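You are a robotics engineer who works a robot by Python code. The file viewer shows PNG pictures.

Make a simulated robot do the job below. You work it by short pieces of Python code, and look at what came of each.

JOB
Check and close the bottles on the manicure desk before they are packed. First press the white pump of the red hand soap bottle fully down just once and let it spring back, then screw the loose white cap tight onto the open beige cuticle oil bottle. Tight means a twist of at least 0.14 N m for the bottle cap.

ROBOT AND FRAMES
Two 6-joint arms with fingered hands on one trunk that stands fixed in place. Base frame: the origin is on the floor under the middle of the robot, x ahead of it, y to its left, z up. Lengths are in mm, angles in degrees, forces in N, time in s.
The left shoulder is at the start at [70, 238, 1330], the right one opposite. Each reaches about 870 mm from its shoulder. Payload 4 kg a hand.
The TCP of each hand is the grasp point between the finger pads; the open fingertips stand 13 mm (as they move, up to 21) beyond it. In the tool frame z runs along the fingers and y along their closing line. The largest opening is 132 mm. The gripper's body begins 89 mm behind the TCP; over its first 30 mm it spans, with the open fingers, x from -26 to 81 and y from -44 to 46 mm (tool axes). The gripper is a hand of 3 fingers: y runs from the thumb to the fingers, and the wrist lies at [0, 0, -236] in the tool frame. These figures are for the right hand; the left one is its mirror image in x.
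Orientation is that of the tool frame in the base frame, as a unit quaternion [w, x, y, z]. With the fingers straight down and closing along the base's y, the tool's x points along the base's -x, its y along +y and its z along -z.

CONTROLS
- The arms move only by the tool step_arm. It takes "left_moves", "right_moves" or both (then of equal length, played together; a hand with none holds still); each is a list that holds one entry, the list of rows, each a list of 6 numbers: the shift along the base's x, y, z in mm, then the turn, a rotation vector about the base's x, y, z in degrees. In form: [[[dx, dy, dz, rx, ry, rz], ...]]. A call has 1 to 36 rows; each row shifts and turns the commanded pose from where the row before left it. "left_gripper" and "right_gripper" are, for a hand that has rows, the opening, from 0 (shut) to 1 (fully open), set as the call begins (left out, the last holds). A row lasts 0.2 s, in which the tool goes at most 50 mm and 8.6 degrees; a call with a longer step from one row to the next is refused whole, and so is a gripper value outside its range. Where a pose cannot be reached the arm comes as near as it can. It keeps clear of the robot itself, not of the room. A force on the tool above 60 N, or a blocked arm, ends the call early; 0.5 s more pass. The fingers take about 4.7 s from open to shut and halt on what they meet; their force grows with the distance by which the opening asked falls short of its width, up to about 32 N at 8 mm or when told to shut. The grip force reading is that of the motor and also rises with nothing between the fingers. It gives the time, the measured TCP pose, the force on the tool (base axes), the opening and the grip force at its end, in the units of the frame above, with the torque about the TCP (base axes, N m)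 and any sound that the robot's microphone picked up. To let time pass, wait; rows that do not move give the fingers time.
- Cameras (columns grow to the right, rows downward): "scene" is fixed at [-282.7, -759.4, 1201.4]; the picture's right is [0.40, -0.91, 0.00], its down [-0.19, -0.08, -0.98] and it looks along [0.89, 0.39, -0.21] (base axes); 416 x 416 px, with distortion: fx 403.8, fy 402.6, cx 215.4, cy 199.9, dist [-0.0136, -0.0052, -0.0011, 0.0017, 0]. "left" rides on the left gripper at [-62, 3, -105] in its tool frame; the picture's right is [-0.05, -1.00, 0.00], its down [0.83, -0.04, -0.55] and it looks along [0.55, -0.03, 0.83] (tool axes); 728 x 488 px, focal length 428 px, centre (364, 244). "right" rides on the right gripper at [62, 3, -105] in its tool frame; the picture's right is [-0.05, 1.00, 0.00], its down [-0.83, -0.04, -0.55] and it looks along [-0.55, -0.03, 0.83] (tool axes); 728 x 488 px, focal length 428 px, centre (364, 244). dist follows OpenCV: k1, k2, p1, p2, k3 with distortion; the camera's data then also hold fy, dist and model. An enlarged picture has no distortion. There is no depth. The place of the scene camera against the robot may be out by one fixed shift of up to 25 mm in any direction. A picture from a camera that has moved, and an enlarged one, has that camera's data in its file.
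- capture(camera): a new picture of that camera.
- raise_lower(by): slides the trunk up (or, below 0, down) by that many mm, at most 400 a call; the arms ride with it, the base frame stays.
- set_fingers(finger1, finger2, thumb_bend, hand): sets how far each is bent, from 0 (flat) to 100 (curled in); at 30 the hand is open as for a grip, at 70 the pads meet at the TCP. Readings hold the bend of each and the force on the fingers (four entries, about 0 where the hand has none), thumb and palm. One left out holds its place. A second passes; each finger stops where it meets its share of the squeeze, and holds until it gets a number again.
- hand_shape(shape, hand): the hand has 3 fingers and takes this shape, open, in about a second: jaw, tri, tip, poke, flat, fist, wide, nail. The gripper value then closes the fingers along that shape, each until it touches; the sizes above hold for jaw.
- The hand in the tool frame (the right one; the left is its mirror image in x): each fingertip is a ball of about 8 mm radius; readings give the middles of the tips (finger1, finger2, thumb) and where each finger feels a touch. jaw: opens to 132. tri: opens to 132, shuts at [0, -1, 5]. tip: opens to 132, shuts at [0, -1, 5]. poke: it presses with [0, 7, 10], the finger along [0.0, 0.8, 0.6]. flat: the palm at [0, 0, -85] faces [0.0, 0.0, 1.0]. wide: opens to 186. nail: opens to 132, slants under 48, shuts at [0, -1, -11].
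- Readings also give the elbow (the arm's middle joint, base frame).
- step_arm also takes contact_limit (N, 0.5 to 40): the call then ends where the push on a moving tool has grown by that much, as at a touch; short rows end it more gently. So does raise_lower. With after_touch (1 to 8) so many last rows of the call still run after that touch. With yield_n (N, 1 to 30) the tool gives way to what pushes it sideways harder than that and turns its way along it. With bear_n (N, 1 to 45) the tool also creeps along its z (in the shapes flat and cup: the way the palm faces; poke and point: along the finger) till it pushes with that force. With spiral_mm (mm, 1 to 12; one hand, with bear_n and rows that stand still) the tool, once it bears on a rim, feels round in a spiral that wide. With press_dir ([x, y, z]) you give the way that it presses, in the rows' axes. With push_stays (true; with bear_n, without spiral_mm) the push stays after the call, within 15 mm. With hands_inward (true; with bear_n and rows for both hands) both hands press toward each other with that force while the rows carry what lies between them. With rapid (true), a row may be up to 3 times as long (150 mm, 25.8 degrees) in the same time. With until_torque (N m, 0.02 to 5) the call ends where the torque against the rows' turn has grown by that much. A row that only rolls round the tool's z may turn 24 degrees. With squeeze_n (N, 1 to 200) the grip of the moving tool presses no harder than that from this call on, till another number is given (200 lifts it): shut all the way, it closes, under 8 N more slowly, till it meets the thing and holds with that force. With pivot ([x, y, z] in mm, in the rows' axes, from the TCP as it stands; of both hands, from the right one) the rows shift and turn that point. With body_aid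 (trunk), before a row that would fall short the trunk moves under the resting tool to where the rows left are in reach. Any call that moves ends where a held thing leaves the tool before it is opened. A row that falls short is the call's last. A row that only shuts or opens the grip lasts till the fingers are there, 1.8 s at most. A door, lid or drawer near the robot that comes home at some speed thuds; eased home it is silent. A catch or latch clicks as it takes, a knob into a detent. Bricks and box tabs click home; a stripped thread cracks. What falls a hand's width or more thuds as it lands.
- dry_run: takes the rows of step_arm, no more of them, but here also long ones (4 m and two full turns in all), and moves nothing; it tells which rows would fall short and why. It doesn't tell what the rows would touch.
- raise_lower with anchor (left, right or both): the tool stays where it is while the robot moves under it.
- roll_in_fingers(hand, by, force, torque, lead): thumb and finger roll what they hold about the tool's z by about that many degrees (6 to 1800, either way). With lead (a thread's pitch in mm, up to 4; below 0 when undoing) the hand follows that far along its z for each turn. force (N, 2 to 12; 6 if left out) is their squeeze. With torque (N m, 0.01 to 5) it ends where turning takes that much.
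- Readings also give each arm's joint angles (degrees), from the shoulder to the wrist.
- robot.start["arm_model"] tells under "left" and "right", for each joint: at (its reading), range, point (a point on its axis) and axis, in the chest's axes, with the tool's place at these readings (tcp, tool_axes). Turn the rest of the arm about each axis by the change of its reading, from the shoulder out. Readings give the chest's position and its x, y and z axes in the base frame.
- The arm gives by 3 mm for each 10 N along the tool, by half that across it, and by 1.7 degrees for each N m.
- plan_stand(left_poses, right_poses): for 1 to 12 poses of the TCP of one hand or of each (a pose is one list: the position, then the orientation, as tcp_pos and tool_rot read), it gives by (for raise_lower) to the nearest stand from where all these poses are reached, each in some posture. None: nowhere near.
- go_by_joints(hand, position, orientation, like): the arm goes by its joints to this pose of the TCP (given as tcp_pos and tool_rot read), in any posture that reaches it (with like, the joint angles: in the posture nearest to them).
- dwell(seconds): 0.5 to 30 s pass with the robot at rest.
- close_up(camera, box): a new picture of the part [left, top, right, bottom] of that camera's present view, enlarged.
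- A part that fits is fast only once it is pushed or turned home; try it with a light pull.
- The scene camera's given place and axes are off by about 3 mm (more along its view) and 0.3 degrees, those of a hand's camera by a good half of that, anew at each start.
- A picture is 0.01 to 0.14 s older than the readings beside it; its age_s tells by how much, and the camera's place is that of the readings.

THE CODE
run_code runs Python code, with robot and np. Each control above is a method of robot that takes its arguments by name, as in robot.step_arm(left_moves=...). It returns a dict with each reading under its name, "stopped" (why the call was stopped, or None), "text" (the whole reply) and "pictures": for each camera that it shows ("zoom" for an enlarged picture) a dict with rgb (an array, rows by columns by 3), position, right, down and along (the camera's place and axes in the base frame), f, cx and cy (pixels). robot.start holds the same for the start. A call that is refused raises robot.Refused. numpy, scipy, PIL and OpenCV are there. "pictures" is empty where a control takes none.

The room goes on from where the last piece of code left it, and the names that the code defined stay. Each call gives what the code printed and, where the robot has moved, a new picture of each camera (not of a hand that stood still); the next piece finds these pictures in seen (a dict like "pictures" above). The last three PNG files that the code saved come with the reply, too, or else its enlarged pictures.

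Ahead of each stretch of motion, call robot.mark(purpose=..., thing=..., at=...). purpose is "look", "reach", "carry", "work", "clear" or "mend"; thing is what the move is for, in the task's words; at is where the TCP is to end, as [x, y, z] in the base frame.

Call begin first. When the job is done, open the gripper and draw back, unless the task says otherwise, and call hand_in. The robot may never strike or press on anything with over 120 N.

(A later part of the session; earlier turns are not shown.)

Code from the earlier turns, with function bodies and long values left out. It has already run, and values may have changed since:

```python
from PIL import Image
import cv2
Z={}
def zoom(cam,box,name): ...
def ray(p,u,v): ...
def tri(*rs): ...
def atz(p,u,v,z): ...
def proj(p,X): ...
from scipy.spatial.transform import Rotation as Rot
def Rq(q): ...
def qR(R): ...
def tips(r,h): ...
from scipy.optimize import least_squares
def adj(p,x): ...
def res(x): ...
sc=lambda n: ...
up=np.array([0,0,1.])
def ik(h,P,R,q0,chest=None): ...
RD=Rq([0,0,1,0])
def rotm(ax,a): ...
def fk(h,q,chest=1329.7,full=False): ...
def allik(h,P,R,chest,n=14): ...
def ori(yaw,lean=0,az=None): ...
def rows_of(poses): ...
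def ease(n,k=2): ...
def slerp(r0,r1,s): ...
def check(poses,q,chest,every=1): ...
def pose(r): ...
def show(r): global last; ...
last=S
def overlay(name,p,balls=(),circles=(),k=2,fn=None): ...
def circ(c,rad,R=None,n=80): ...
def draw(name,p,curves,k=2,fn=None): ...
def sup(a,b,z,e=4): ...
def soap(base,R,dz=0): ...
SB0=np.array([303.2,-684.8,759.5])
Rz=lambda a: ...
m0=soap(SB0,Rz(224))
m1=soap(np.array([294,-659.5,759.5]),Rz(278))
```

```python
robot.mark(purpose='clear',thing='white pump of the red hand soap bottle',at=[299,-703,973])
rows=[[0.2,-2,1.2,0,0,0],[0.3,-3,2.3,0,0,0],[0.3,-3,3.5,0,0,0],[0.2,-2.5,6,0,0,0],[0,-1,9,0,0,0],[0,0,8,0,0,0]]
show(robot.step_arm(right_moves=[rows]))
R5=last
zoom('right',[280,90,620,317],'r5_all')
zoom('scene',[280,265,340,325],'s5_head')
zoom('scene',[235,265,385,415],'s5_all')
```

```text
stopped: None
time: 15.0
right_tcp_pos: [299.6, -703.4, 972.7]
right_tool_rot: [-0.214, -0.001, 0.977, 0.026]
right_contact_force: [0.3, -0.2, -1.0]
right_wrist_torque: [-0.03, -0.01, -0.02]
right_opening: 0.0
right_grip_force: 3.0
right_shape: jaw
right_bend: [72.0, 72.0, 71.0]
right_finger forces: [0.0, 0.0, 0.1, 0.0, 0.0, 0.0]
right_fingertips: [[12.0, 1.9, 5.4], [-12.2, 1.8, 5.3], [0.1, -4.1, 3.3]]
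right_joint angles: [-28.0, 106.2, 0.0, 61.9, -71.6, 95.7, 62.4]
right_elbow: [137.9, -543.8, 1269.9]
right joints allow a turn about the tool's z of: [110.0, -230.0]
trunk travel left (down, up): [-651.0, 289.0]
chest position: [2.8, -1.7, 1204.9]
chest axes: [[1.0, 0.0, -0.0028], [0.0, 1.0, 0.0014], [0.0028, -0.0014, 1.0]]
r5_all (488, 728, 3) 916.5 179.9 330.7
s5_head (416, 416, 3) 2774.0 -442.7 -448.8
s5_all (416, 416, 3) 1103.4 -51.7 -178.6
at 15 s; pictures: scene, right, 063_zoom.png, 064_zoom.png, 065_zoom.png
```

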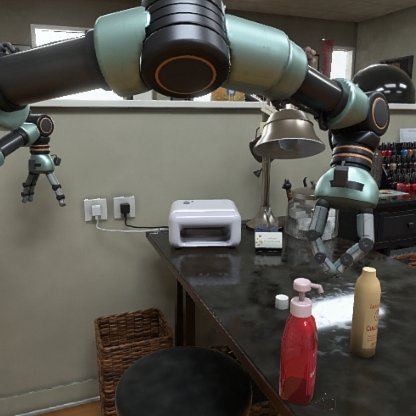

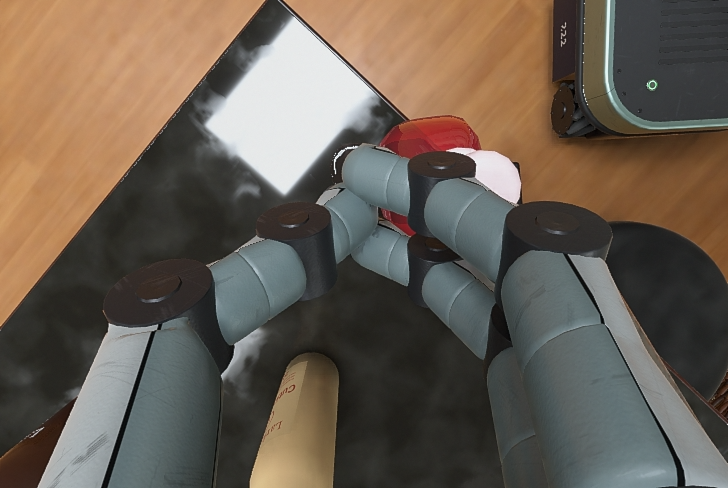

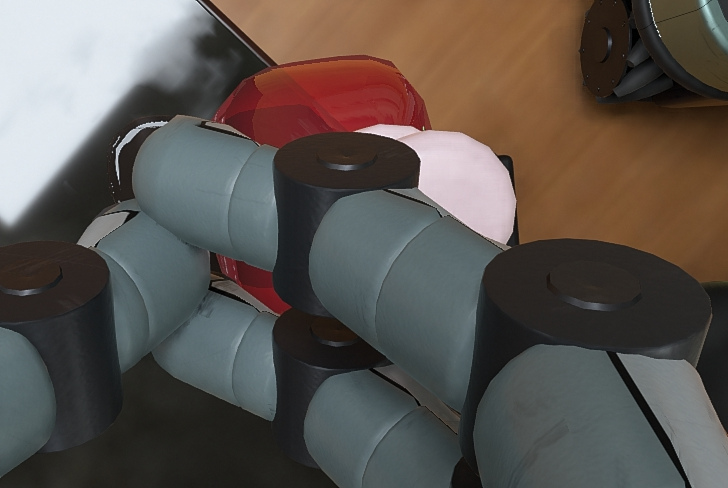

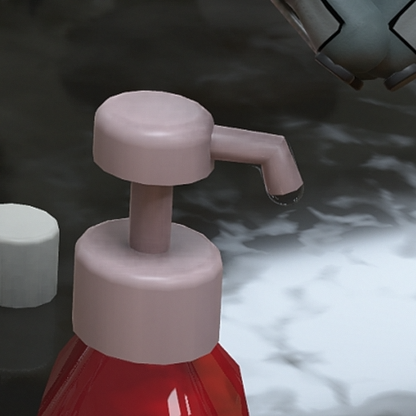

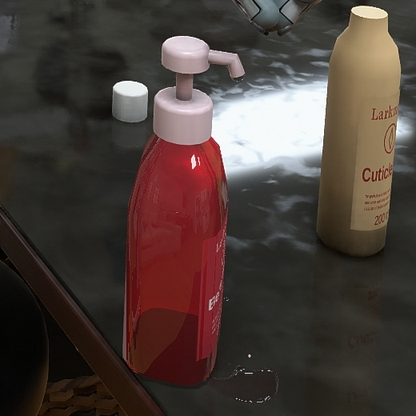

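```python
H=atz(sc('s5_head'),154,114,944.5);print('head',H,atz(Z['r5_all'],444,202,942),tri(ray(sc('s5_head'),154,114),ray(Z['r5_all'],444,202)))
H0=atz(sc('s_pump'),217,126,944.5)
# nozzle knee, same point before and now
k0,e=tri(ray(sc('s_pump'),305,192),ray(Z['r1_pump'],226,133));print('knee',k0,e)
k0=atz(sc('s_pump'),305,192,k0[2]);k1=atz(sc('s5_head'),283,137,k0[2])
for a,b in ((k0,H0),(k1,H)):d=a-b;print(d,np.hypot(*d[:2]),np.degrees(np.arctan2(d[1],d[0]))%360)
for n,uv in (('head bottom',(152,160)),('collar top',(149,246))):print(n,tri(ray(sc('s5_head'),*uv),(H,up)))
np.set_printoptions(precision=1,suppress=True,linewidth=160)
for ch in (1205,1145):
  for lean in (24,28):
    for az0 in (10,20,30):
        print(ch,lean,az0,[ (lambda s:(s[0],round(s[1])))(ik('right',np.array(P),ori(az,lean),last['right_joint angles'],ch)) for P,az in (([296,-660,970-(1205-ch)],az0),([296,-660,909],az0),([303,-685,909],az0-54))])
```

```text
head [ 294.56 -662.44  944.5 ] [ 294.12 -659.27  942.  ] (array([ 294.06, -661.43,  945.03]), [1.1473029958972125, 1.1473029958973584])
knee [ 283.48 -704.52  942.4 ] [0.9490676614048058, 0.9490676614049421]
[-19.96 -20.11  -2.1 ] 28.332471843390714 225.2077667266202
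[  3.77 -27.19  -2.1 ] 27.44596674101215 277.89700196759884
head bottom (array([ 294.56, -662.46,  933.72]), [0.015141079884973192, 0.015141079884952585])
collar top (array([ 294.58, -662.56,  913.36]), [0.1233527817820975, 0.12335278178202377])
1205 24 10 [(array([ -3.8,  90. ,   0. ,  79. , -98. , 109.9,  67.8]), 11), (array([-14.1,  90. ,   0. ,  79.5, -95.7,  99. ,  69.6]), 3), (array([-51.4, 109.9,   0. ,  49.7, -41. ,  86.6,  90.7]), 0)]
1205 24 20 [(array([  -4. ,   90. ,    0. ,   81.7, -100.9,  109.1,   60.4]), 17), (array([-14.4,  90. ,   0. ,  82.2, -99. ,  98.2,  62.7]), 10), (array([-50. , 110.5,   0. ,  52.6, -45.5,  85.7,  84.6]), 0)]
1205 24 30 [(array([  -4.2,   90. ,    0. ,   84.3, -103.5,  108.1,   53. ]), 25), (array([ -14.7,   90. ,    0. ,   84.8, -102.1,   97.2,   55.8]), 17), (array([-47.5, 110.5,   0. ,  56.4, -51.3,  84.6,  79.2]), 0)]
1205 28 10 [(array([ -8.6,  93.3,   0. ,  80.1, -95. , 108.4,  69.1]), 0), (array([-31.2, 103.7,   0. ,  78. , -80.4,  88.4,  69.6]), 0), (array([-64.9, 115.1,   0. ,  40.5, -28.5,  91. ,  84.2]), 0)]
1205 28 20 [(array([  -4.8,   90. ,    0. ,   83.3, -102.3,  110.9,   61.5]), 7), (array([-20.9,  95.3,   0. ,  83.4, -94.5,  95.1,  64.7]), 0), (array([-61.9, 115.7,   0. ,  44.7, -34.8,  89.1,  78.8]), 0)]
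1205 28 30 [(array([  -5.1,   90. ,    0. ,   86.2, -105.4,  109.9,   54.4]), 16), (array([ -15.3,   90. ,    0. ,   86.6, -104.2,   99.2,   57.5]), 7), (array([-58. , 115.7,   0. ,  49.8, -41.8,  86.9,  74.3]), 0)]
1145 24 10 [(array([ -3.8,  90. ,   0. ,  79. , -98. , 109.9,  67.8]), 11), (array([ -3.9,  90. ,   0. ,  79. , -98. , 109.7,  67.9]), 11), (array([-34.2, 106.5,   0. ,  52.4, -53.8,  96.3,  95.9]), 0)]
1145 24 20 [(array([  -4. ,   90. ,    0. ,   81.7, -100.9,  109.1,   60.4]), 17), (array([  -4.1,   90. ,    0. ,   81.7, -100.8,  108.9,   60.4]), 17), (array([-33.6, 107.3,   0. ,  55.1, -57.3,  95.7,  89. ]), 0)]
1145 24 30 [(array([  -4.2,   90. ,    0. ,   84.3, -103.5,  108.1,   53. ]), 25), (array([  -4.4,   90. ,    0. ,   84.3, -103.5,  108. ,   53. ]), 25), (array([-31.5, 107.1,   0. ,  58.8, -62.2,  95.3,  82.9]), 0)]
1145 28 10 [(array([ -8.6,  93.3,   0. ,  80.1, -95. , 108.4,  69.1]), 0), (array([ -9. ,  93.5,   0. ,  80.1, -94.7, 108.1,  69.1]), 0), (array([-48.4, 112.3,   0. ,  44.2, -41.2,  98.1,  89.2]), 0)]
1145 28 20 [(array([  -4.8,   90. ,    0. ,   83.3, -102.3,  110.9,   61.5]), 7), (array([  -5. ,   90. ,    0. ,   83.3, -102.3,  110.8,   61.6]), 7), (array([-46.4, 112.9,   0. ,  48. , -46.3,  96.8,  83.2]), 0)]
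1145 28 30 [(array([  -5.1,   90. ,    0. ,   86.2, -105.4,  109.9,   54.4]), 16), (array([  -5.3,   90. ,    0. ,   86.2, -105.4,  109.7,   54.5]), 16), (array([-43.1, 112.9,   0. ,  52.8, -52.5,  95.5,  78. ]), 0)]
at 15 s; pictures: none, as the robot has not moved
```

```python
COL=np.array([294.4,-661.2,904.0])
rG=ori(13,30,5);gP=COL-rG.apply([0,1,5.]);print(gP)
pre=gP+rG.apply([0,0,-26.])+[0,0,42];print(pre)
p0,r0=pose(last)
poses=[(p0+(pre-p0)*s,slerp(r0,rG,s)) for s in ease(12)]
q=check(poses,last['right_joint angles'],1205,4)
rE=Rz(-52)*rG
check([(pre-[0,0,42],rG),(gP,rG),(np.array([303.2,-684.8,904])-rE.apply([0,1,5.]),rE)],q,1163)
d=robot.dry_run(right_moves=[rows_of(poses)]);print(d['text'])
if 'every row' in d['text']:
    robot.mark(purpose='mend',thing='red hand soap bottle',at=[float(x) for x in gP])
    show(robot.step_arm(right_moves=[rows_of(poses)],right_gripper=0.66))
    zoom('right',[210,100,520,307],'r6_all')
```

```text
[ 297.1 -662.   908.3]
[ 310.  -660.8  972.8]
0 [ 299.6 -703.4  972.7] [-31.8 108.2   0.   60.2 -68.1  94.1  61.2] err 0.0 d 580 elb [ 148.2 -541.7 1274.9]
4 [ 302.7 -690.6  972.7] [-30.8 108.6   0.   64.2 -70.1  94.6  61.5] err 0.0 d 571 elb [ 147.9 -541.  1278. ]
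8 [ 306.9 -673.6  972.8] [-30.3 109.7   0.   69.3 -71.6  94.9  61.5] err 0.0 d 557 elb [ 150.2 -539.1 1283.5]
12 [ 310.  -660.8  972.8] [-30.5 110.9   0.   72.8 -72.2  94.8  61.3] err 0.0 d 548 elb [ 153.7 -536.7 1288.6]
0 [ 310.  -660.8  930.8] [-30.5 110.9   0.   72.8 -72.2  94.8  61.3] err 0.0 d 548 elb [ 153.7 -536.7 1246.6]
1 [ 297.1 -662.   908.3] [-28.8 106.4   0.   74.8 -76.9  94.7  62.8] err 0.0 d 542 elb [ 139.7 -544.7 1228.2]
2 [ 304.3 -687.4  908.3] [-63.1 115.7   0.   35.2 -28.3  99.1  77.3] err 0.0 d 624 elb [ 207.3 -526.1 1199.6]
every row is in reach
right fingertips at the last pose, as now bent (base frame): [[296.0, -662.0, 974.0], [316.0, -656.0, 962.0], [309.0, -666.0, 969.0]]
stopped: None
time: 18.0
right_tcp_pos: [307.5, -659.4, 973.0]
right_tool_rot: [-0.257, -0.11, 0.96, 0.008]
right_contact_force: [-0.3, 0.1, -0.3]
right_wrist_torque: [0.0, 0.01, -0.01]
right_opening: 85.9
right_grip_force: 0.0
right_shape: jaw
right_bend: [44.0, 44.0, 44.0]
right_finger forces: [0.0, 0.1, 0.0, 0.0, 0.0, 0.0]
right_fingertips: [[12.2, 50.6, 4.9], [-11.9, 50.4, 5.2], [0.2, -53.9, 4.4]]
right_joint angles: [-26.6, 108.1, 0.0, 74.8, -75.6, 97.0, 62.7]
right_elbow: [141.6, -539.8, 1282.8]
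right joints allow a turn about the tool's z of: [110.0, -230.0]
trunk travel left (down, up): [-651.0, 289.0]
chest position: [2.8, -1.7, 1204.9]
chest axes: [[1.0, 0.0, -0.0029], [0.0, 1.0, 0.0014], [0.0029, -0.0014, 1.0]]
r6_all (488, 728, 3) 1005.2 361.7 339.1
at 18 s; pictures: scene, right, 069_zoom.png
```

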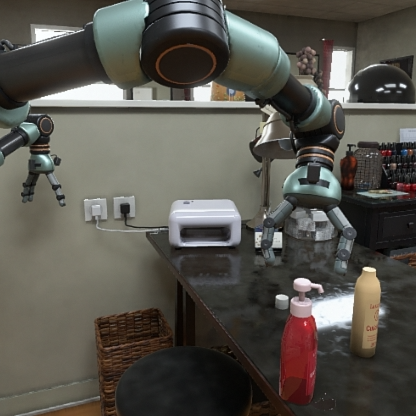

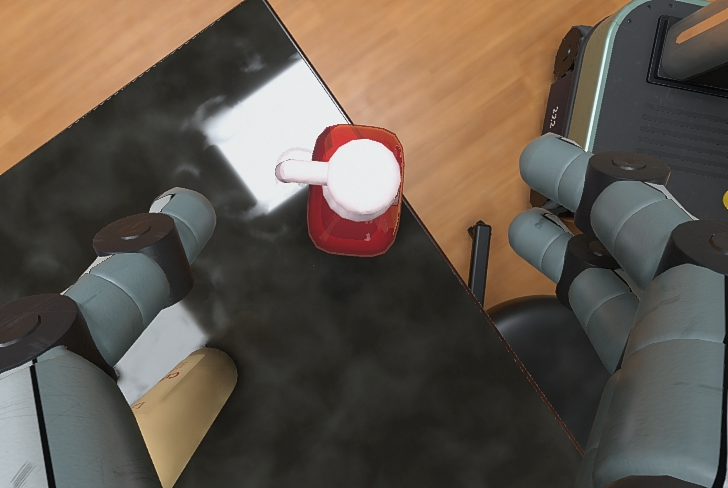

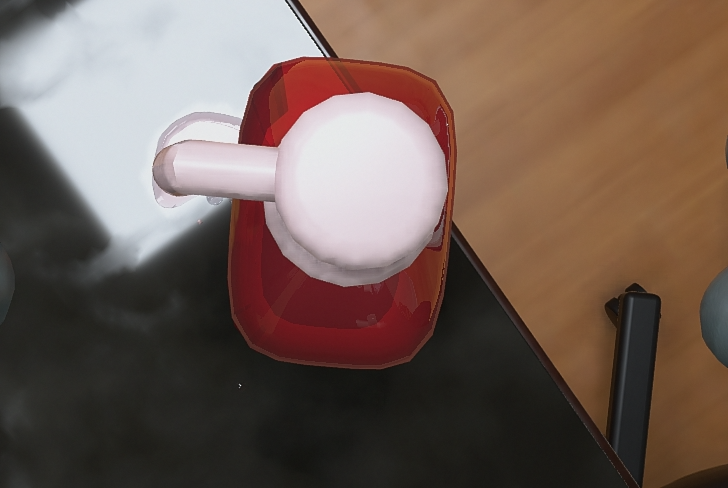

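```python
R6=last
print(atz(Z['r6_all'],361,180,941.5),tri(ray(sc('s5_head'),154,114),ray(Z['r6_all'],361,179)))
show(robot.raise_lower(by=-42))
H,_=tri(ray(sc('s5_head'),154,114),ray(Z['r6_all'],361,179));Hh=atz(Z['r6_all'],361,180,941.5)
COL=np.r_[(H[:2]+Hh[:2])/2,904.5];gP=COL-rG.apply([0,1,5.])
p0,r0=pose(last)
poses=[(p0+(gP-p0)*s,slerp(r0,rG,s)) for s in ease(5)]
show(robot.step_arm(right_moves=[rows_of(poses)],right_gripper=0.42,contact_limit=4))
print(gP,tips(last,'right'))
zoom('scene',[255,250,345,340],'s7')
zoom('right',[180,20,560,300],'r7')
```

```text
[ 293.8 -659.5  941.5] (array([ 294.2, -661. ,  944.6]), [1.4435076859195595, 1.4435076859195632])
stopped: None
time: 19.1
right_tcp_pos: [308.1, -659.7, 929.3]
right_tool_rot: [-0.257, -0.11, 0.96, 0.008]
right_contact_force: [0.2, -0.5, -0.5]
right_wrist_torque: [0.01, 0.02, 0.0]
right_opening: 85.9
right_grip_force: 0.1
right_shape: jaw
right_bend: [44.0, 44.0, 44.0]
right_finger forces: [0.0, 0.0, 0.1, 0.0, 0.0, 0.1]
right_fingertips: [[12.2, 50.6, 4.9], [-11.9, 50.4, 5.2], [0.2, -53.9, 4.4]]
right_joint angles: [-26.8, 108.3, 0.0, 74.7, -75.4, 96.9, 62.6]
right_elbow: [141.7, -541.9, 1239.6]
trunk travel left (down, up): [-609.0, 331.0]
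chest position: [2.3, -1.3, 1163.7]
chest axes: [[1.0, 0.0, -0.0026], [0.0, 1.0, 0.0013], [0.0026, -0.0013, 1.0]]
stopped: None
time: 20.6
right_tcp_pos: [297.6, -659.4, 908.6]
right_tool_rot: [-0.257, -0.11, 0.96, 0.008]
right_contact_force: [-0.5, 0.2, -0.1]
right_wrist_torque: [0.03, 0.0, -0.01]
right_opening: 54.7
right_grip_force: 0.0
right_shape: jaw
right_bend: [54.0, 54.0, 53.0]
right_finger forces: [0.1, 0.1, 0.0, 0.1, 0.0, 0.0]
right_fingertips: [[11.6, 35.4, 5.2], [-12.1, 34.8, 5.5], [-0.5, -36.6, 4.6]]
right_joint angles: [-25.3, 104.3, 0.0, 76.3, -79.5, 97.0, 63.9]
right_elbow: [133.8, -551.2, 1225.4]
right joints allow a turn about the tool's z of: [100.0, -230.0]
trunk travel left (down, up): [-609.0, 331.0]
chest position: [2.5, -1.4, 1163.7]
chest axes: [[1.0, 0.0, -0.0028], [0.0, 1.0, 0.0014], [0.0028, -0.0014, 1.0]]
[ 296.7 -661.   908.8] [[ 277.9 -627.6  912.3]
 [ 297.9 -623.1  900.4]
 [ 303.3 -695.2  901.7]]
s7 (416, 416, 3) 1851.1 -180.6 -230.5
r7 (488, 728, 3) 746.0 353.5 390.4
at 21 s; pictures: scene, right, left, 073_zoom.png, 074_zoom.png
```

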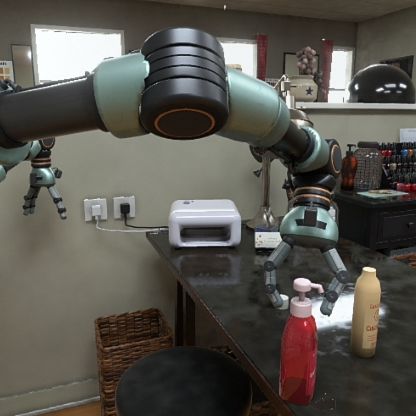

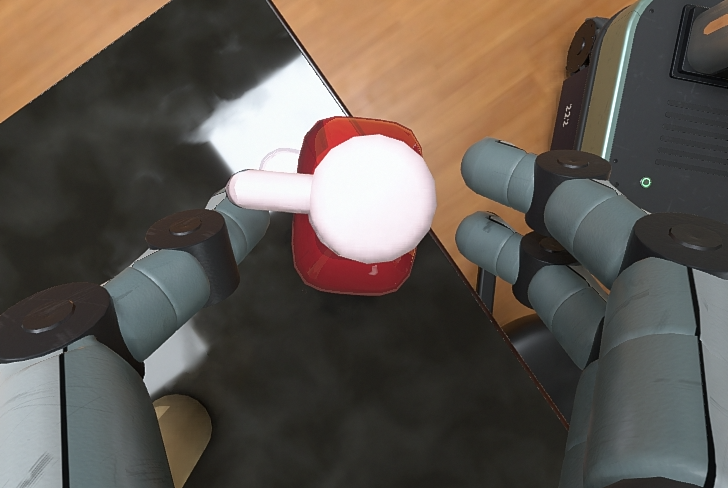

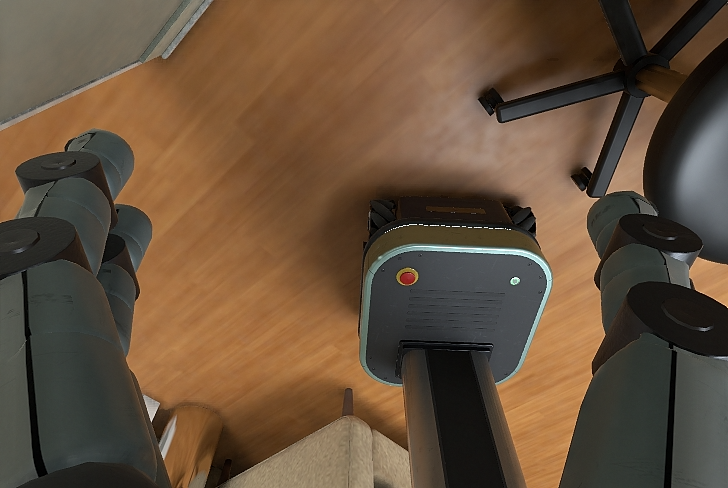

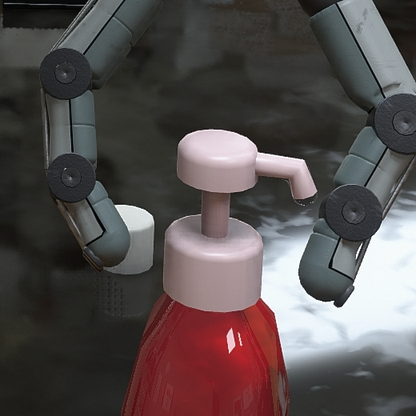

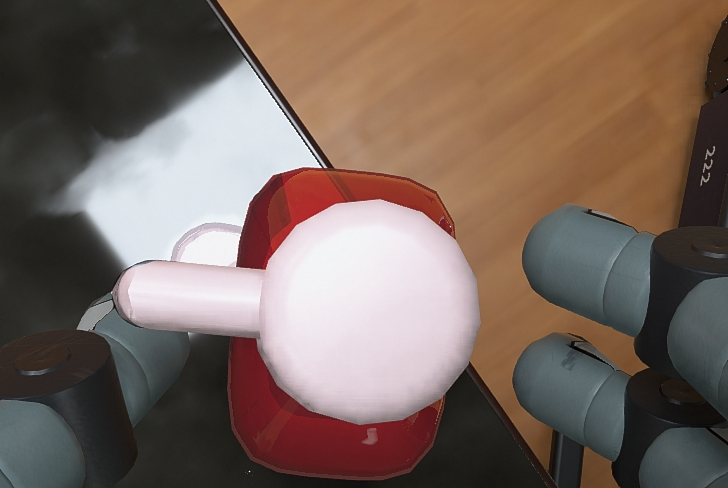

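```python
rows=[[-1,-0.3,-1.2,0,0,0],[-0.9,-0.3,-1.2,0,0,0]]+[[0]*6]*2
show(robot.step_arm(right_moves=[rows],right_gripper=0.0,squeeze_n=18))
print(tips(last,'right'))
zoom('scene',[255,250,345,340],'s8')
zoom('right',[180,20,560,300],'r8')
```

```text
stopped: None
time: 22.2
right_tcp_pos: [295.5, -660.2, 906.9]
right_tool_rot: [-0.257, -0.11, 0.96, 0.008]
right_contact_force: [-0.4, -0.4, -0.3]
right_mean force: [0.05, -0.29, 0.27]
right_wrist_torque: [0.0, -0.01, 0.03]
right_opening: 26.4
right_grip_force: 0.1
right_shape: jaw
right_bend: [62.0, 62.0, 62.0]
right_finger forces: [0.0, 1.1, 0.0, 0.1, 1.7, 0.0]
right_fingertips: [[11.9, 20.5, 4.8], [-12.2, 20.9, 4.9], [-0.3, -22.7, 5.2]]
right_touch: [-, [-9.4, 15.5, 6.9], [-0.4, -15.0, 5.0]]
right_joint angles: [-23.6, 102.5, 0.0, 76.9, -81.5, 98.2, 64.3]
right_elbow: [123.8, -552.9, 1215.1]
right joints allow a turn about the tool's z of: [100.0, -230.0]
trunk travel left (down, up): [-609.0, 331.0]
chest position: [2.6, -1.5, 1163.7]
chest axes: [[1.0, 0.0, -0.0028], [0.0, 1.0, 0.0015], [0.0028, -0.0015, 1.0]]
[[ 278.8 -643.   910.1]
 [ 299.  -637.4  898.2]
 [ 297.9 -682.5  900.6]]
s8 (416, 416, 3) 1851.1 -180.6 -230.5
r8 (488, 728, 3) 746.0 353.5 390.4
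at 23 s; pictures: scene, right, 077_zoom.png, 078_zoom.png
```

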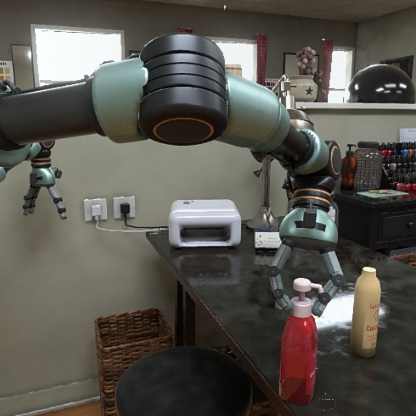

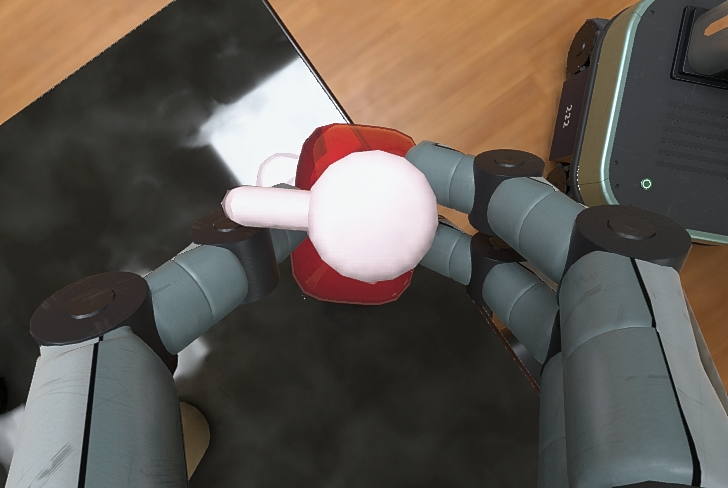

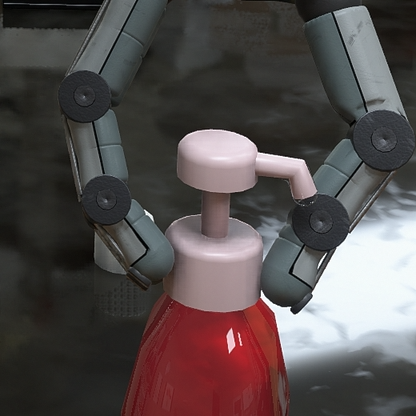

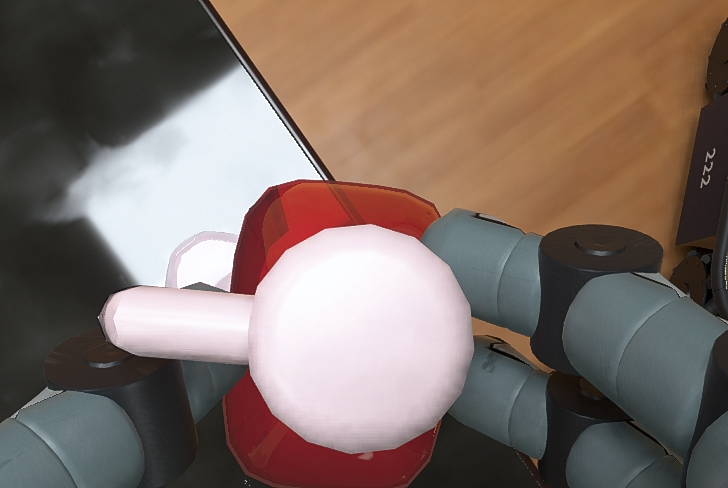

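```python
show(robot.step_arm(right_moves=[[[0]*6]*3]))
print(tips(last,'right'))
zoom('scene',[255,250,345,340],'s9')
```

```text
stopped: None
time: 23.5
right_tcp_pos: [295.3, -660.1, 906.6]
right_tool_rot: [-0.257, -0.11, 0.96, 0.008]
right_contact_force: [-0.2, -0.5, -0.1]
right_mean force: [-0.11, -0.5, 0.01]
right_wrist_torque: [0.0, -0.03, -0.02]
right_opening: 25.8
right_grip_force: 13.1
right_shape: jaw
right_bend: [64.0, 64.0, 61.0]
right_finger forces: [5.0, 5.4, 0.0, 0.1, 10.8, 0.0]
right_fingertips: [[12.0, 18.3, 5.2], [-12.1, 19.0, 5.5], [0.2, -21.8, 3.8]]
right_touch: [[9.5, 13.4, 3.2], [-10.4, 14.5, 4.7], [-0.3, -16.2, 4.0]]
right_joint angles: [-23.5, 102.5, 0.0, 76.9, -81.6, 98.2, 64.3]
right_elbow: [126.8, -549.9, 1215.4]
right joints allow a turn about the tool's z of: [100.0, -230.0]
trunk travel left (down, up): [-609.0, 331.0]
chest position: [2.5, -1.5, 1163.7]
chest axes: [[1.0, 0.0, -0.0027], [0.0, 1.0, 0.0015], [0.0027, -0.0015, 1.0]]
[[ 278.8 -645.   909.3]
 [ 298.8 -639.2  897.2]
 [ 297.8 -681.6  901.8]]
s9 (416, 416, 3) 1851.1 -180.6 -230.5
at 24 s; pictures: scene, 081_zoom.png
```

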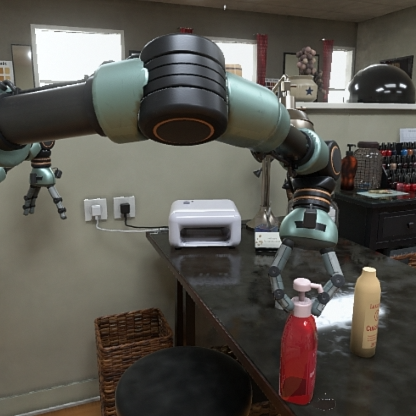

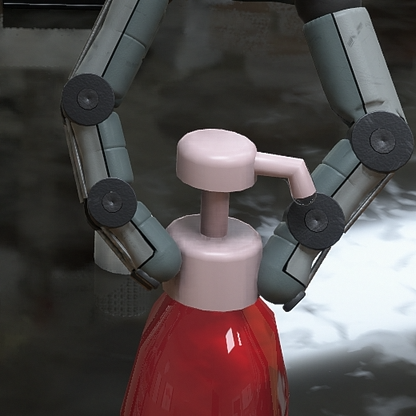

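```python
p0,r0=pose(last);C0=np.array([293.8,-660.3,904]);C1=np.array([302.5,-683.5,904])
off=p0-C0
poses=[(p0,r0),(p0+[0,0,2.5],r0)]
ss=ease(10)[1:]
for i,s in enumerate(ss):
    R=Rz(-49*s);poses.append((C0+(C1-C0)*s+R.apply(off)+[0,0,5 if i<9 else 3.5],R*r0))
pe,re=poses[-1];poses+=[(pe+[0,0,-2],re),(pe+[0,0,-3.7],re)]
check(poses,last['right_joint angles'],1163.7,4)
rows=rows_of(poses)+[[0]*6]*2
d=robot.dry_run(right_moves=[rows]);print(d['text'])
if 'every row' in d['text']:
    robot.mark(purpose='mend',thing='red hand soap bottle',at=[float(x) for x in poses[-1][0]])
    show(robot.step_arm(right_moves=[rows]))
    print(poses[-1][0],tips(last,'right'))
    zoom('scene',[260,255,400,410],'s10')
    draw('s10',sc('s10'),soap(SB0,Rz(224)),fn='a.png')
```

```text
0 [ 295.3 -660.1  906.6] [-27.4 105.1   0.   75.6 -78.2  95.3  63.4] err 0.0 d 539 elb [ 134.9 -546.7 1224.3]
4 [ 297.5 -666.2  911.6] [-35.3 109.8   0.   66.8 -66.   93.7  66.6] err 0.0 d 564 elb [ 157.2 -538.7 1235.5]
8 [ 301.6 -678.4  911.6] [-50.8 114.2   0.   48.4 -43.8  95.4  73. ] err 0.0 d 605 elb [ 190.9 -529.4 1224.1]
12 [ 303.6 -684.5  908.1] [-59.5 115.1   0.   39.  -32.3  97.7  76.9] err 0.0 d 620 elb [ 202.3 -527.5 1207.4]
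13 [ 303.6 -684.5  906.4] [-60.  115.2   0.   38.9 -31.9  97.5  76.7] err 0.0 d 620 elb [ 202.9 -527.3 1206.5]
every row is in reach
right fingertips at the last pose, as now bent (base frame): [[304.0, -664.0, 910.0], [322.0, -675.0, 898.0], [289.0, -702.0, 902.0]]
stopped: None
time: 26.8
right_tcp_pos: [303.3, -686.7, 906.3]
right_tool_rot: [-0.234, 0.298, 0.919, 0.114]
right_contact_force: [-0.5, 0.8, -0.4]
right_mean force: [0.17, 0.23, -0.53]
right_wrist_torque: [-0.03, -0.04, -0.03]
right_opening: 25.3
right_grip_force: 17.8
right_shape: jaw
right_bend: [65.0, 64.0, 62.0]
right_finger forces: [7.0, 7.8, 0.1, 0.0, 14.9, 0.0]
right_fingertips: [[11.8, 17.7, 5.2], [-12.1, 19.0, 5.5], [0.2, -21.8, 3.8]]
right_touch: [[8.5, 13.4, 2.9], [-10.2, 13.4, 4.3], [0.6, -16.1, 4.1]]
right_joint angles: [-57.7, 114.4, 0.0, 40.0, -34.1, 98.0, 77.4]
right_elbow: [199.4, -527.7, 1211.0]
right joints allow a turn about the tool's z of: [90.0, -250.0]
trunk travel left (down, up): [-609.0, 331.0]
chest position: [2.7, -1.5, 1163.7]
chest axes: [[1.0, 0.0, -0.0029], [0.0, 1.0, 0.0015], [0.0029, -0.0015, 1.0]]
[ 303.6 -684.5  906.4] [[ 303.6 -665.   908.9]
 [ 321.3 -675.6  896.9]
 [ 288.7 -702.6  901.6]]
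s10 (416, 416, 3) 1068.2 -96.6 -146.3
at 27 s; pictures: scene, right, a.png
```

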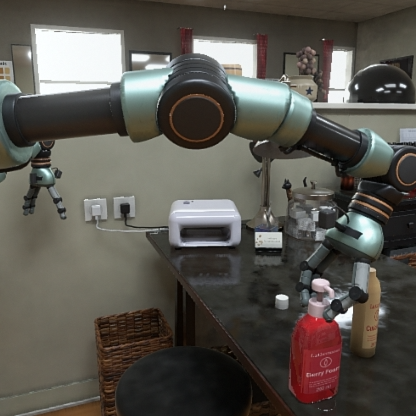

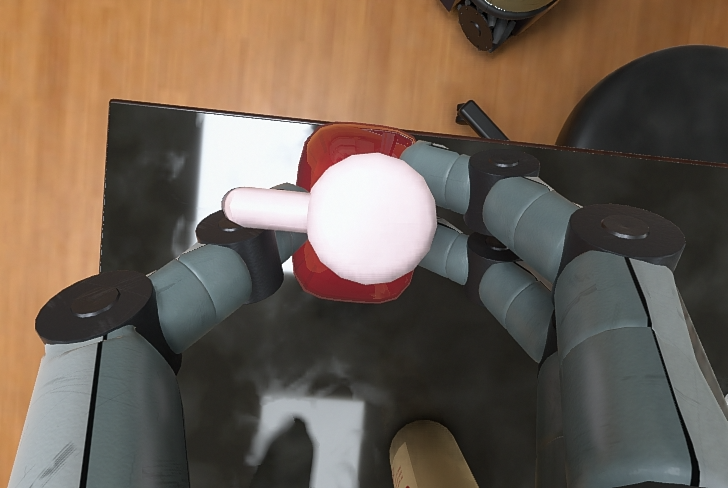

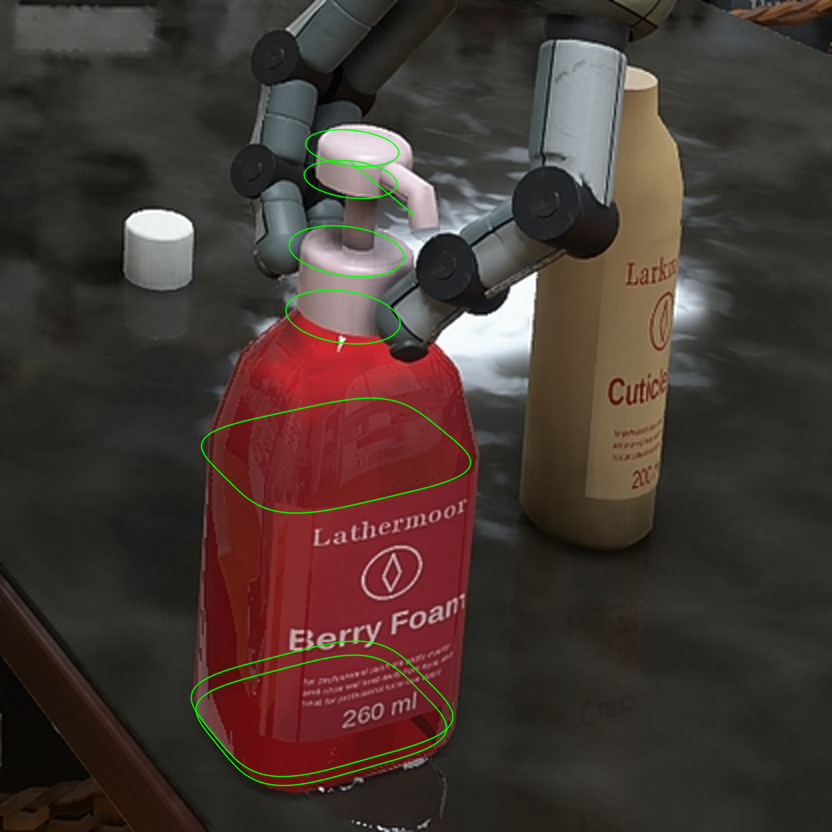

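```python
NECK=np.array([448.7,-749.3,921.2])
bb=atz(Z['r1_oth'],305,100,759.5);print('brown',bb,tri(ray(Z['r1_oth'],165,255),(bb,up)))
def ori2(yaw,lv): return ori(yaw,np.hypot(*lv),np.degrees(np.arctan2(lv[1],lv[0])))
def dec(R):
    z=-R.apply([0,0,1.]);l=np.degrees(np.arccos(np.clip(z[2],-1,1)));a=np.arctan2(z[1],z[0]);lv=l*np.array([np.cos(a),np.sin(a)])
    y=(ori2(0,lv)*RD.inv()).inv()*R*RD.inv();return np.degrees(y.as_rotvec()[2]),lv
LV=lambda l,a:l*np.array([np.cos(np.radians(a)),np.sin(np.radians(a))])
def sm(x): x=np.clip(x,0,1);return x*x*(3-2*x)
p0,r0=pose(last);y0,l0=dec(r0);print(y0,l0)
l1=LV(8,92);y1=72
# clear: open, then up
pu=p0+[7,-6,66]
posesA=[(p0,r0)]+[(p0+(pu-p0)*s,ori2(y0,l0*(1-0.1*s))) for s in (0.1,0.35,0.7,1)]
p1=np.r_[NECK[:2]+[0,10],955]
posesB=[(pu+(p1-pu)*s+[0,0,14*4*s*(1-s)],ori2(y0+(y1-y0)*s,l0*.9+(l1-l0*.9)*s)) for s in ease(15,1)]
q=check(posesA+posesB[1:],last['right_joint angles'],1163.7,3)
T=np.array([[12,51,5],[-12,51,5],[0,-54,4.]])
for p,r in posesB[::2]:print((p+r.apply(T)).ravel())
print(np.linalg.norm(np.array(rows_of(posesB))[:,3:],axis=1).max())
d=robot.dry_run(right_moves=[rows_of(posesA+posesB[1:])]);print(d['text'])
if 'every row' in d['text']:
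    robot.mark(purpose='clear',thing='red hand soap bottle',at=[float(x) for x in pu])
    show(robot.step_arm(right_moves=[[[0]*6]],right_gripper=0.66))
    zoom('scene',[260,255,400,410],'s11')
```

```text
brown [ 441.1 -878.4  759.5] (array([ 442.2, -877.3,  916.8]), [1.5922627338723636, 1.5922627338725863])
-35.93218077843703 [ 21.7 -20.9]
0 [ 303.3 -686.7  906.3] [-62.5 115.9   0.   36.7 -30.   98.3  75.5] err 0.0 d 623 elb [ 207.9 -525.6 1202.2]
3 [ 308.2 -690.9  952.5] [-50.  114.5   0.   39.4 -39.1 101.7  78.9] err 0.0 d 619 elb [ 190.9 -528.9 1226.6]
6 [ 325.1 -697.7  975.8] [-44.7 115.4   0.   40.3 -42.2 100.7  69.4] err 0.0 d 618 elb [ 187.8 -526.8 1240.7]
9 [ 354.8 -707.7  979. ] [-43.1 117.    0.   42.  -43.1  94.4  48.7] err 0.0 d 615 elb [ 191.3 -522.7 1250.1]
12 [ 384.4 -717.7  977. ] [-42.4 118.4   0.   44.2 -44.1  87.1  28.3] err 0.0 d 612 elb [ 194.9 -519.  1256.8]
15 [ 414.1 -727.6  969.8] [-42.7 119.7   0.   46.7 -45.1  78.8   8. ] err 0.0 d 608 elb [ 199.6 -515.7 1260.5]
18 [ 443.8 -737.6  957.5] [-44.4 120.9   0.   49.1 -46.1  69.6 -12. ] err 0.0 d 604 elb [ 206.7 -512.1 1261. ]
19 [ 448.7 -739.3  955. ] [-44.9 121.2   0.   49.4 -46.2  68.  -15.4] err 0.0 d 603 elb [ 208.2 -511.4 1260.7]
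[ 330.4 -644.2  976.5  347.9 -656.5  965.7  276.7 -734.6  965.3]
[ 335.4 -646.5  982.2  355.9 -655.1  973.   300.6 -744.8  965.4]
[ 341.3 -652.3  985.6  364.1 -655.3  978.9  334.3 -755.9  965.7]
[ 347.1 -661.7  984.7  370.5 -658.7  980.2  369.  -763.4  966.1]
[ 354.1 -674.7  980.   376.2 -665.7  977.3  403.4 -767.2  966. ]
[ 363.5 -691.   972.5  382.5 -676.4  970.6  436.3 -767.2  964.9]
[ 375.9 -709.9  962.8  390.4 -690.8  961.   466.7 -763.9  961.7]
[ 391.9 -730.4  952.   400.8 -708.3  949.2  493.9 -758.1  955.7]
7.979506311378507
every row is in reach
right fingertips at the last pose, as now bent (base frame): [[429.0, -745.0, 951.0], [435.0, -722.0, 948.0], [470.0, -746.0, 953.0]]
stopped: None
time: 28.5
right_tcp_pos: [302.7, -685.6, 907.0]
right_tool_rot: [-0.234, 0.297, 0.919, 0.113]
right_contact_force: [1.2, 0.6, 0.4]
right_mean force: [-0.22, 0.16, 0.52]
right_wrist_torque: [0.02, -0.01, 0.0]
right_opening: 84.3
right_grip_force: 0.1
right_shape: jaw
right_bend: [44.0, 44.0, 45.0]
right_finger forces: [0.1, 0.0, 0.0, 0.1, 0.0, 0.1]
right_fingertips: [[13.1, 50.5, 5.4], [-11.7, 51.0, 5.1], [0.0, -52.5, 3.7]]
right_joint angles: [-58.0, 114.5, 0.0, 39.9, -33.9, 97.9, 77.3]
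right_elbow: [199.8, -528.1, 1204.5]
right joints allow a turn about the tool's z of: [90.0, -250.0]
trunk travel left (down, up): [-609.0, 331.0]
chest position: [2.7, -1.5, 1163.6]
chest axes: [[1.0, 0.0, -0.0029], [0.0, 1.0, 0.0015], [0.0029, -0.0015, 1.0]]
s11 (416, 416, 3) 1068.2 -96.6 -146.3
at 29 s; pictures: scene, right, 089_zoom.png
```

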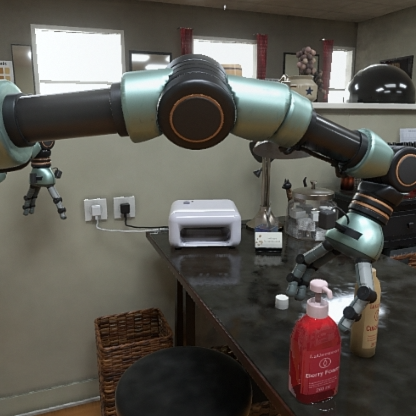

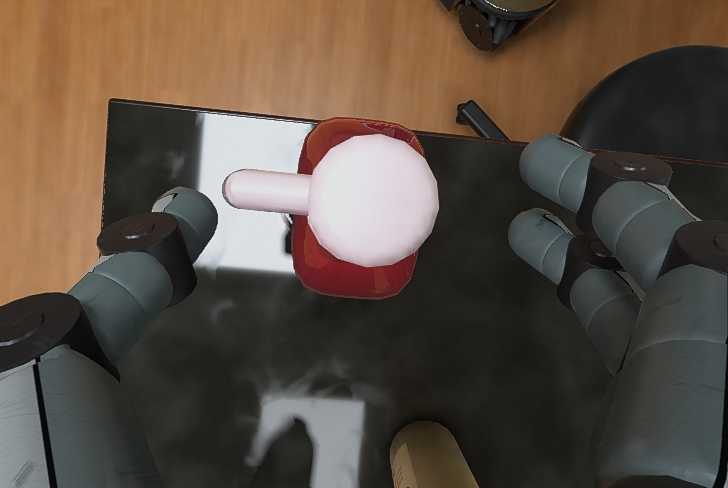

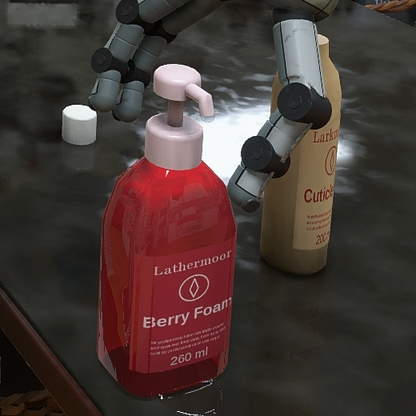

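```python
p0,r0=pose(last);y0,l0=dec(r0)
rB=ori2(y1,l1);gB=np.r_[NECK[:2],866]-rB.apply([0,0.5,5.])
pu=p0+[7,-7,66]
posesA=[(p0,r0)]+[(p0+(pu-p0)*s,ori2(y0,l0*(1-0.1*s))) for s in (0.12,0.4,0.75,1)]
p1=gB+[0,3,72]
posesB=[(pu+(p1-pu)*s+[0,0,18*4*s*(1-s)],ori2(y0+(y1-y0)*s,l0*.9+(l1-l0*.9)*s)) for s in ease(15,1)]
robot.mark(purpose='reach',thing='beige cuticle oil bottle',at=[float(x) for x in gB])
show(robot.step_arm(right_moves=[rows_of(posesA+posesB[1:])],right_gripper=0.6))
R12=last;print(p1)
zoom('right',[230,60,500,240],'r12')
zoom('scene',[326,215,416,305],'s12')
```

```text
stopped: None
time: 32.8
right_tcp_pos: [450.5, -746.5, 942.6]
right_tool_rot: [-0.039, -0.588, 0.806, -0.059]
right_contact_force: [0.7, 0.1, -0.1]
right_wrist_torque: [0.03, 0.01, 0.02]
right_opening: 78.6
right_grip_force: 0.0
right_shape: jaw
right_bend: [46.0, 46.0, 46.0]
right_finger forces: [0.0, 0.1, 0.1, 0.0, 0.0, 0.1]
right_fingertips: [[12.0, 47.0, 5.1], [-12.7, 47.5, 6.2], [0.6, -49.5, 3.8]]
right_joint angles: [-46.5, 120.9, 0.0, 48.5, -45.2, 66.8, -16.5]
right_elbow: [211.7, -512.9, 1256.4]
right joints allow a turn about the tool's z of: [190.0, -150.0]
trunk travel left (down, up): [-609.0, 331.0]
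chest position: [3.9, -1.4, 1162.5]
chest axes: [[1.0, 0.0, -0.0031], [0.0, 1.0, 0.0014], [0.0031, -0.0014, 1.0]]
[ 449.2 -745.8  943. ]
r12 (488, 728, 3) 1154.1 361.3 497.5
s12 (416, 416, 3) 1851.1 -506.6 -69.9
at 33 s; pictures: scene, right, 092_zoom.png, 093_zoom.png
```

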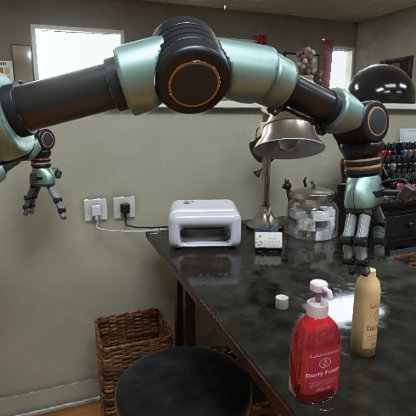

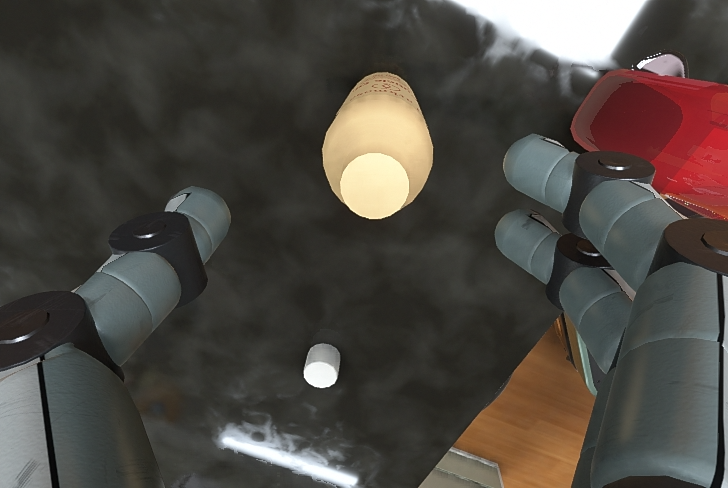

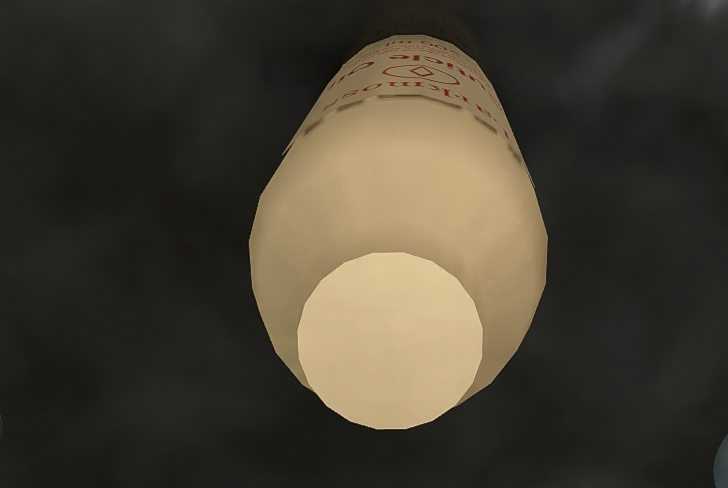

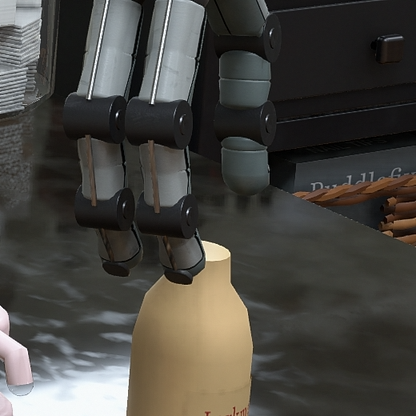

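```python
np.set_printoptions(precision=2,suppress=True,linewidth=160)
def disc(name,seed,tol=10):
    im=cv2.GaussianBlur(Z[name]['rgb'],(0,0),0.8).copy();m=np.zeros((im.shape[0]+2,im.shape[1]+2),np.uint8)
    cv2.floodFill(im,m,seed,(0,0,0),(tol,)*3,(tol,)*3,4|cv2.FLOODFILL_MASK_ONLY|cv2.FLOODFILL_FIXED_RANGE)
    c=max(cv2.findContours(m[1:-1,1:-1].copy(),cv2.RETR_EXTERNAL,cv2.CHAIN_APPROX_NONE)[0],key=len)
    return c[:,0,:]+0.5
def fitc(p,pts,z):
    P=np.array([atz(p,u,v,z)[:2] for u,v in pts])
    s=least_squares(lambda x:np.linalg.norm(P-x[:2],axis=1)-x[2],np.r_[P.mean(0),12],loss='soft_l1',f_scale=.3)
    return s.x,np.std(s.fun)
N12=disc('r12',(390,340),13);N1=disc('r1_oil',(318,400),16);NS=disc('s_neck',(221,108),35)
for z in (920,921.2,922.5):print(z,fitc(Z['r12'],N12,z),fitc(Z['r1_oil'],N1,z),fitc(sc('s_neck'),NS,z))
zoom('right',[277,336,367,396],'r12_cap')
draw('r12',Z['r12'],[circ(NECK,12.2),circ(NECK-[0,0,42],23.3),circ(NECK-[0,0,160],23.3)],fn='a.png')
draw('r12_cap',Z['r12_cap'],[circ([566,-566.8,782],14.3),circ([566,-566.8,759.5],14.3)],k=1,fn='b.png')
```

```text
920 (array([ 446.87, -747.53,   10.96]), np.float64(0.8601446021688949)) (array([ 449.19, -749.17,   10.85]), np.float64(0.0747723743144287)) (array([ 452.21, -750.14,   10.51]), np.float64(0.23557127112154075))
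921.2 (array([ 446.7 , -747.89,   10.86]), np.float64(0.8524423004139527)) (array([ 448.6 , -748.99,   10.81]), np.float64(0.07450412854408485)) (array([ 448.97, -750.23,   10.47]), np.float64(0.2345254460959125))
922.5 (array([ 446.51, -748.29,   10.75]), np.float64(0.8440982883883751)) (array([ 447.95, -748.79,   10.77]), np.float64(0.07421352903054804)) (array([ 445.46, -750.33,   10.42]), np.float64(0.23339249313188198))
r12_cap (488, 728, 3) 3462.3 703.7 -742.8
at 33 s; pictures: a.png, b.png
```

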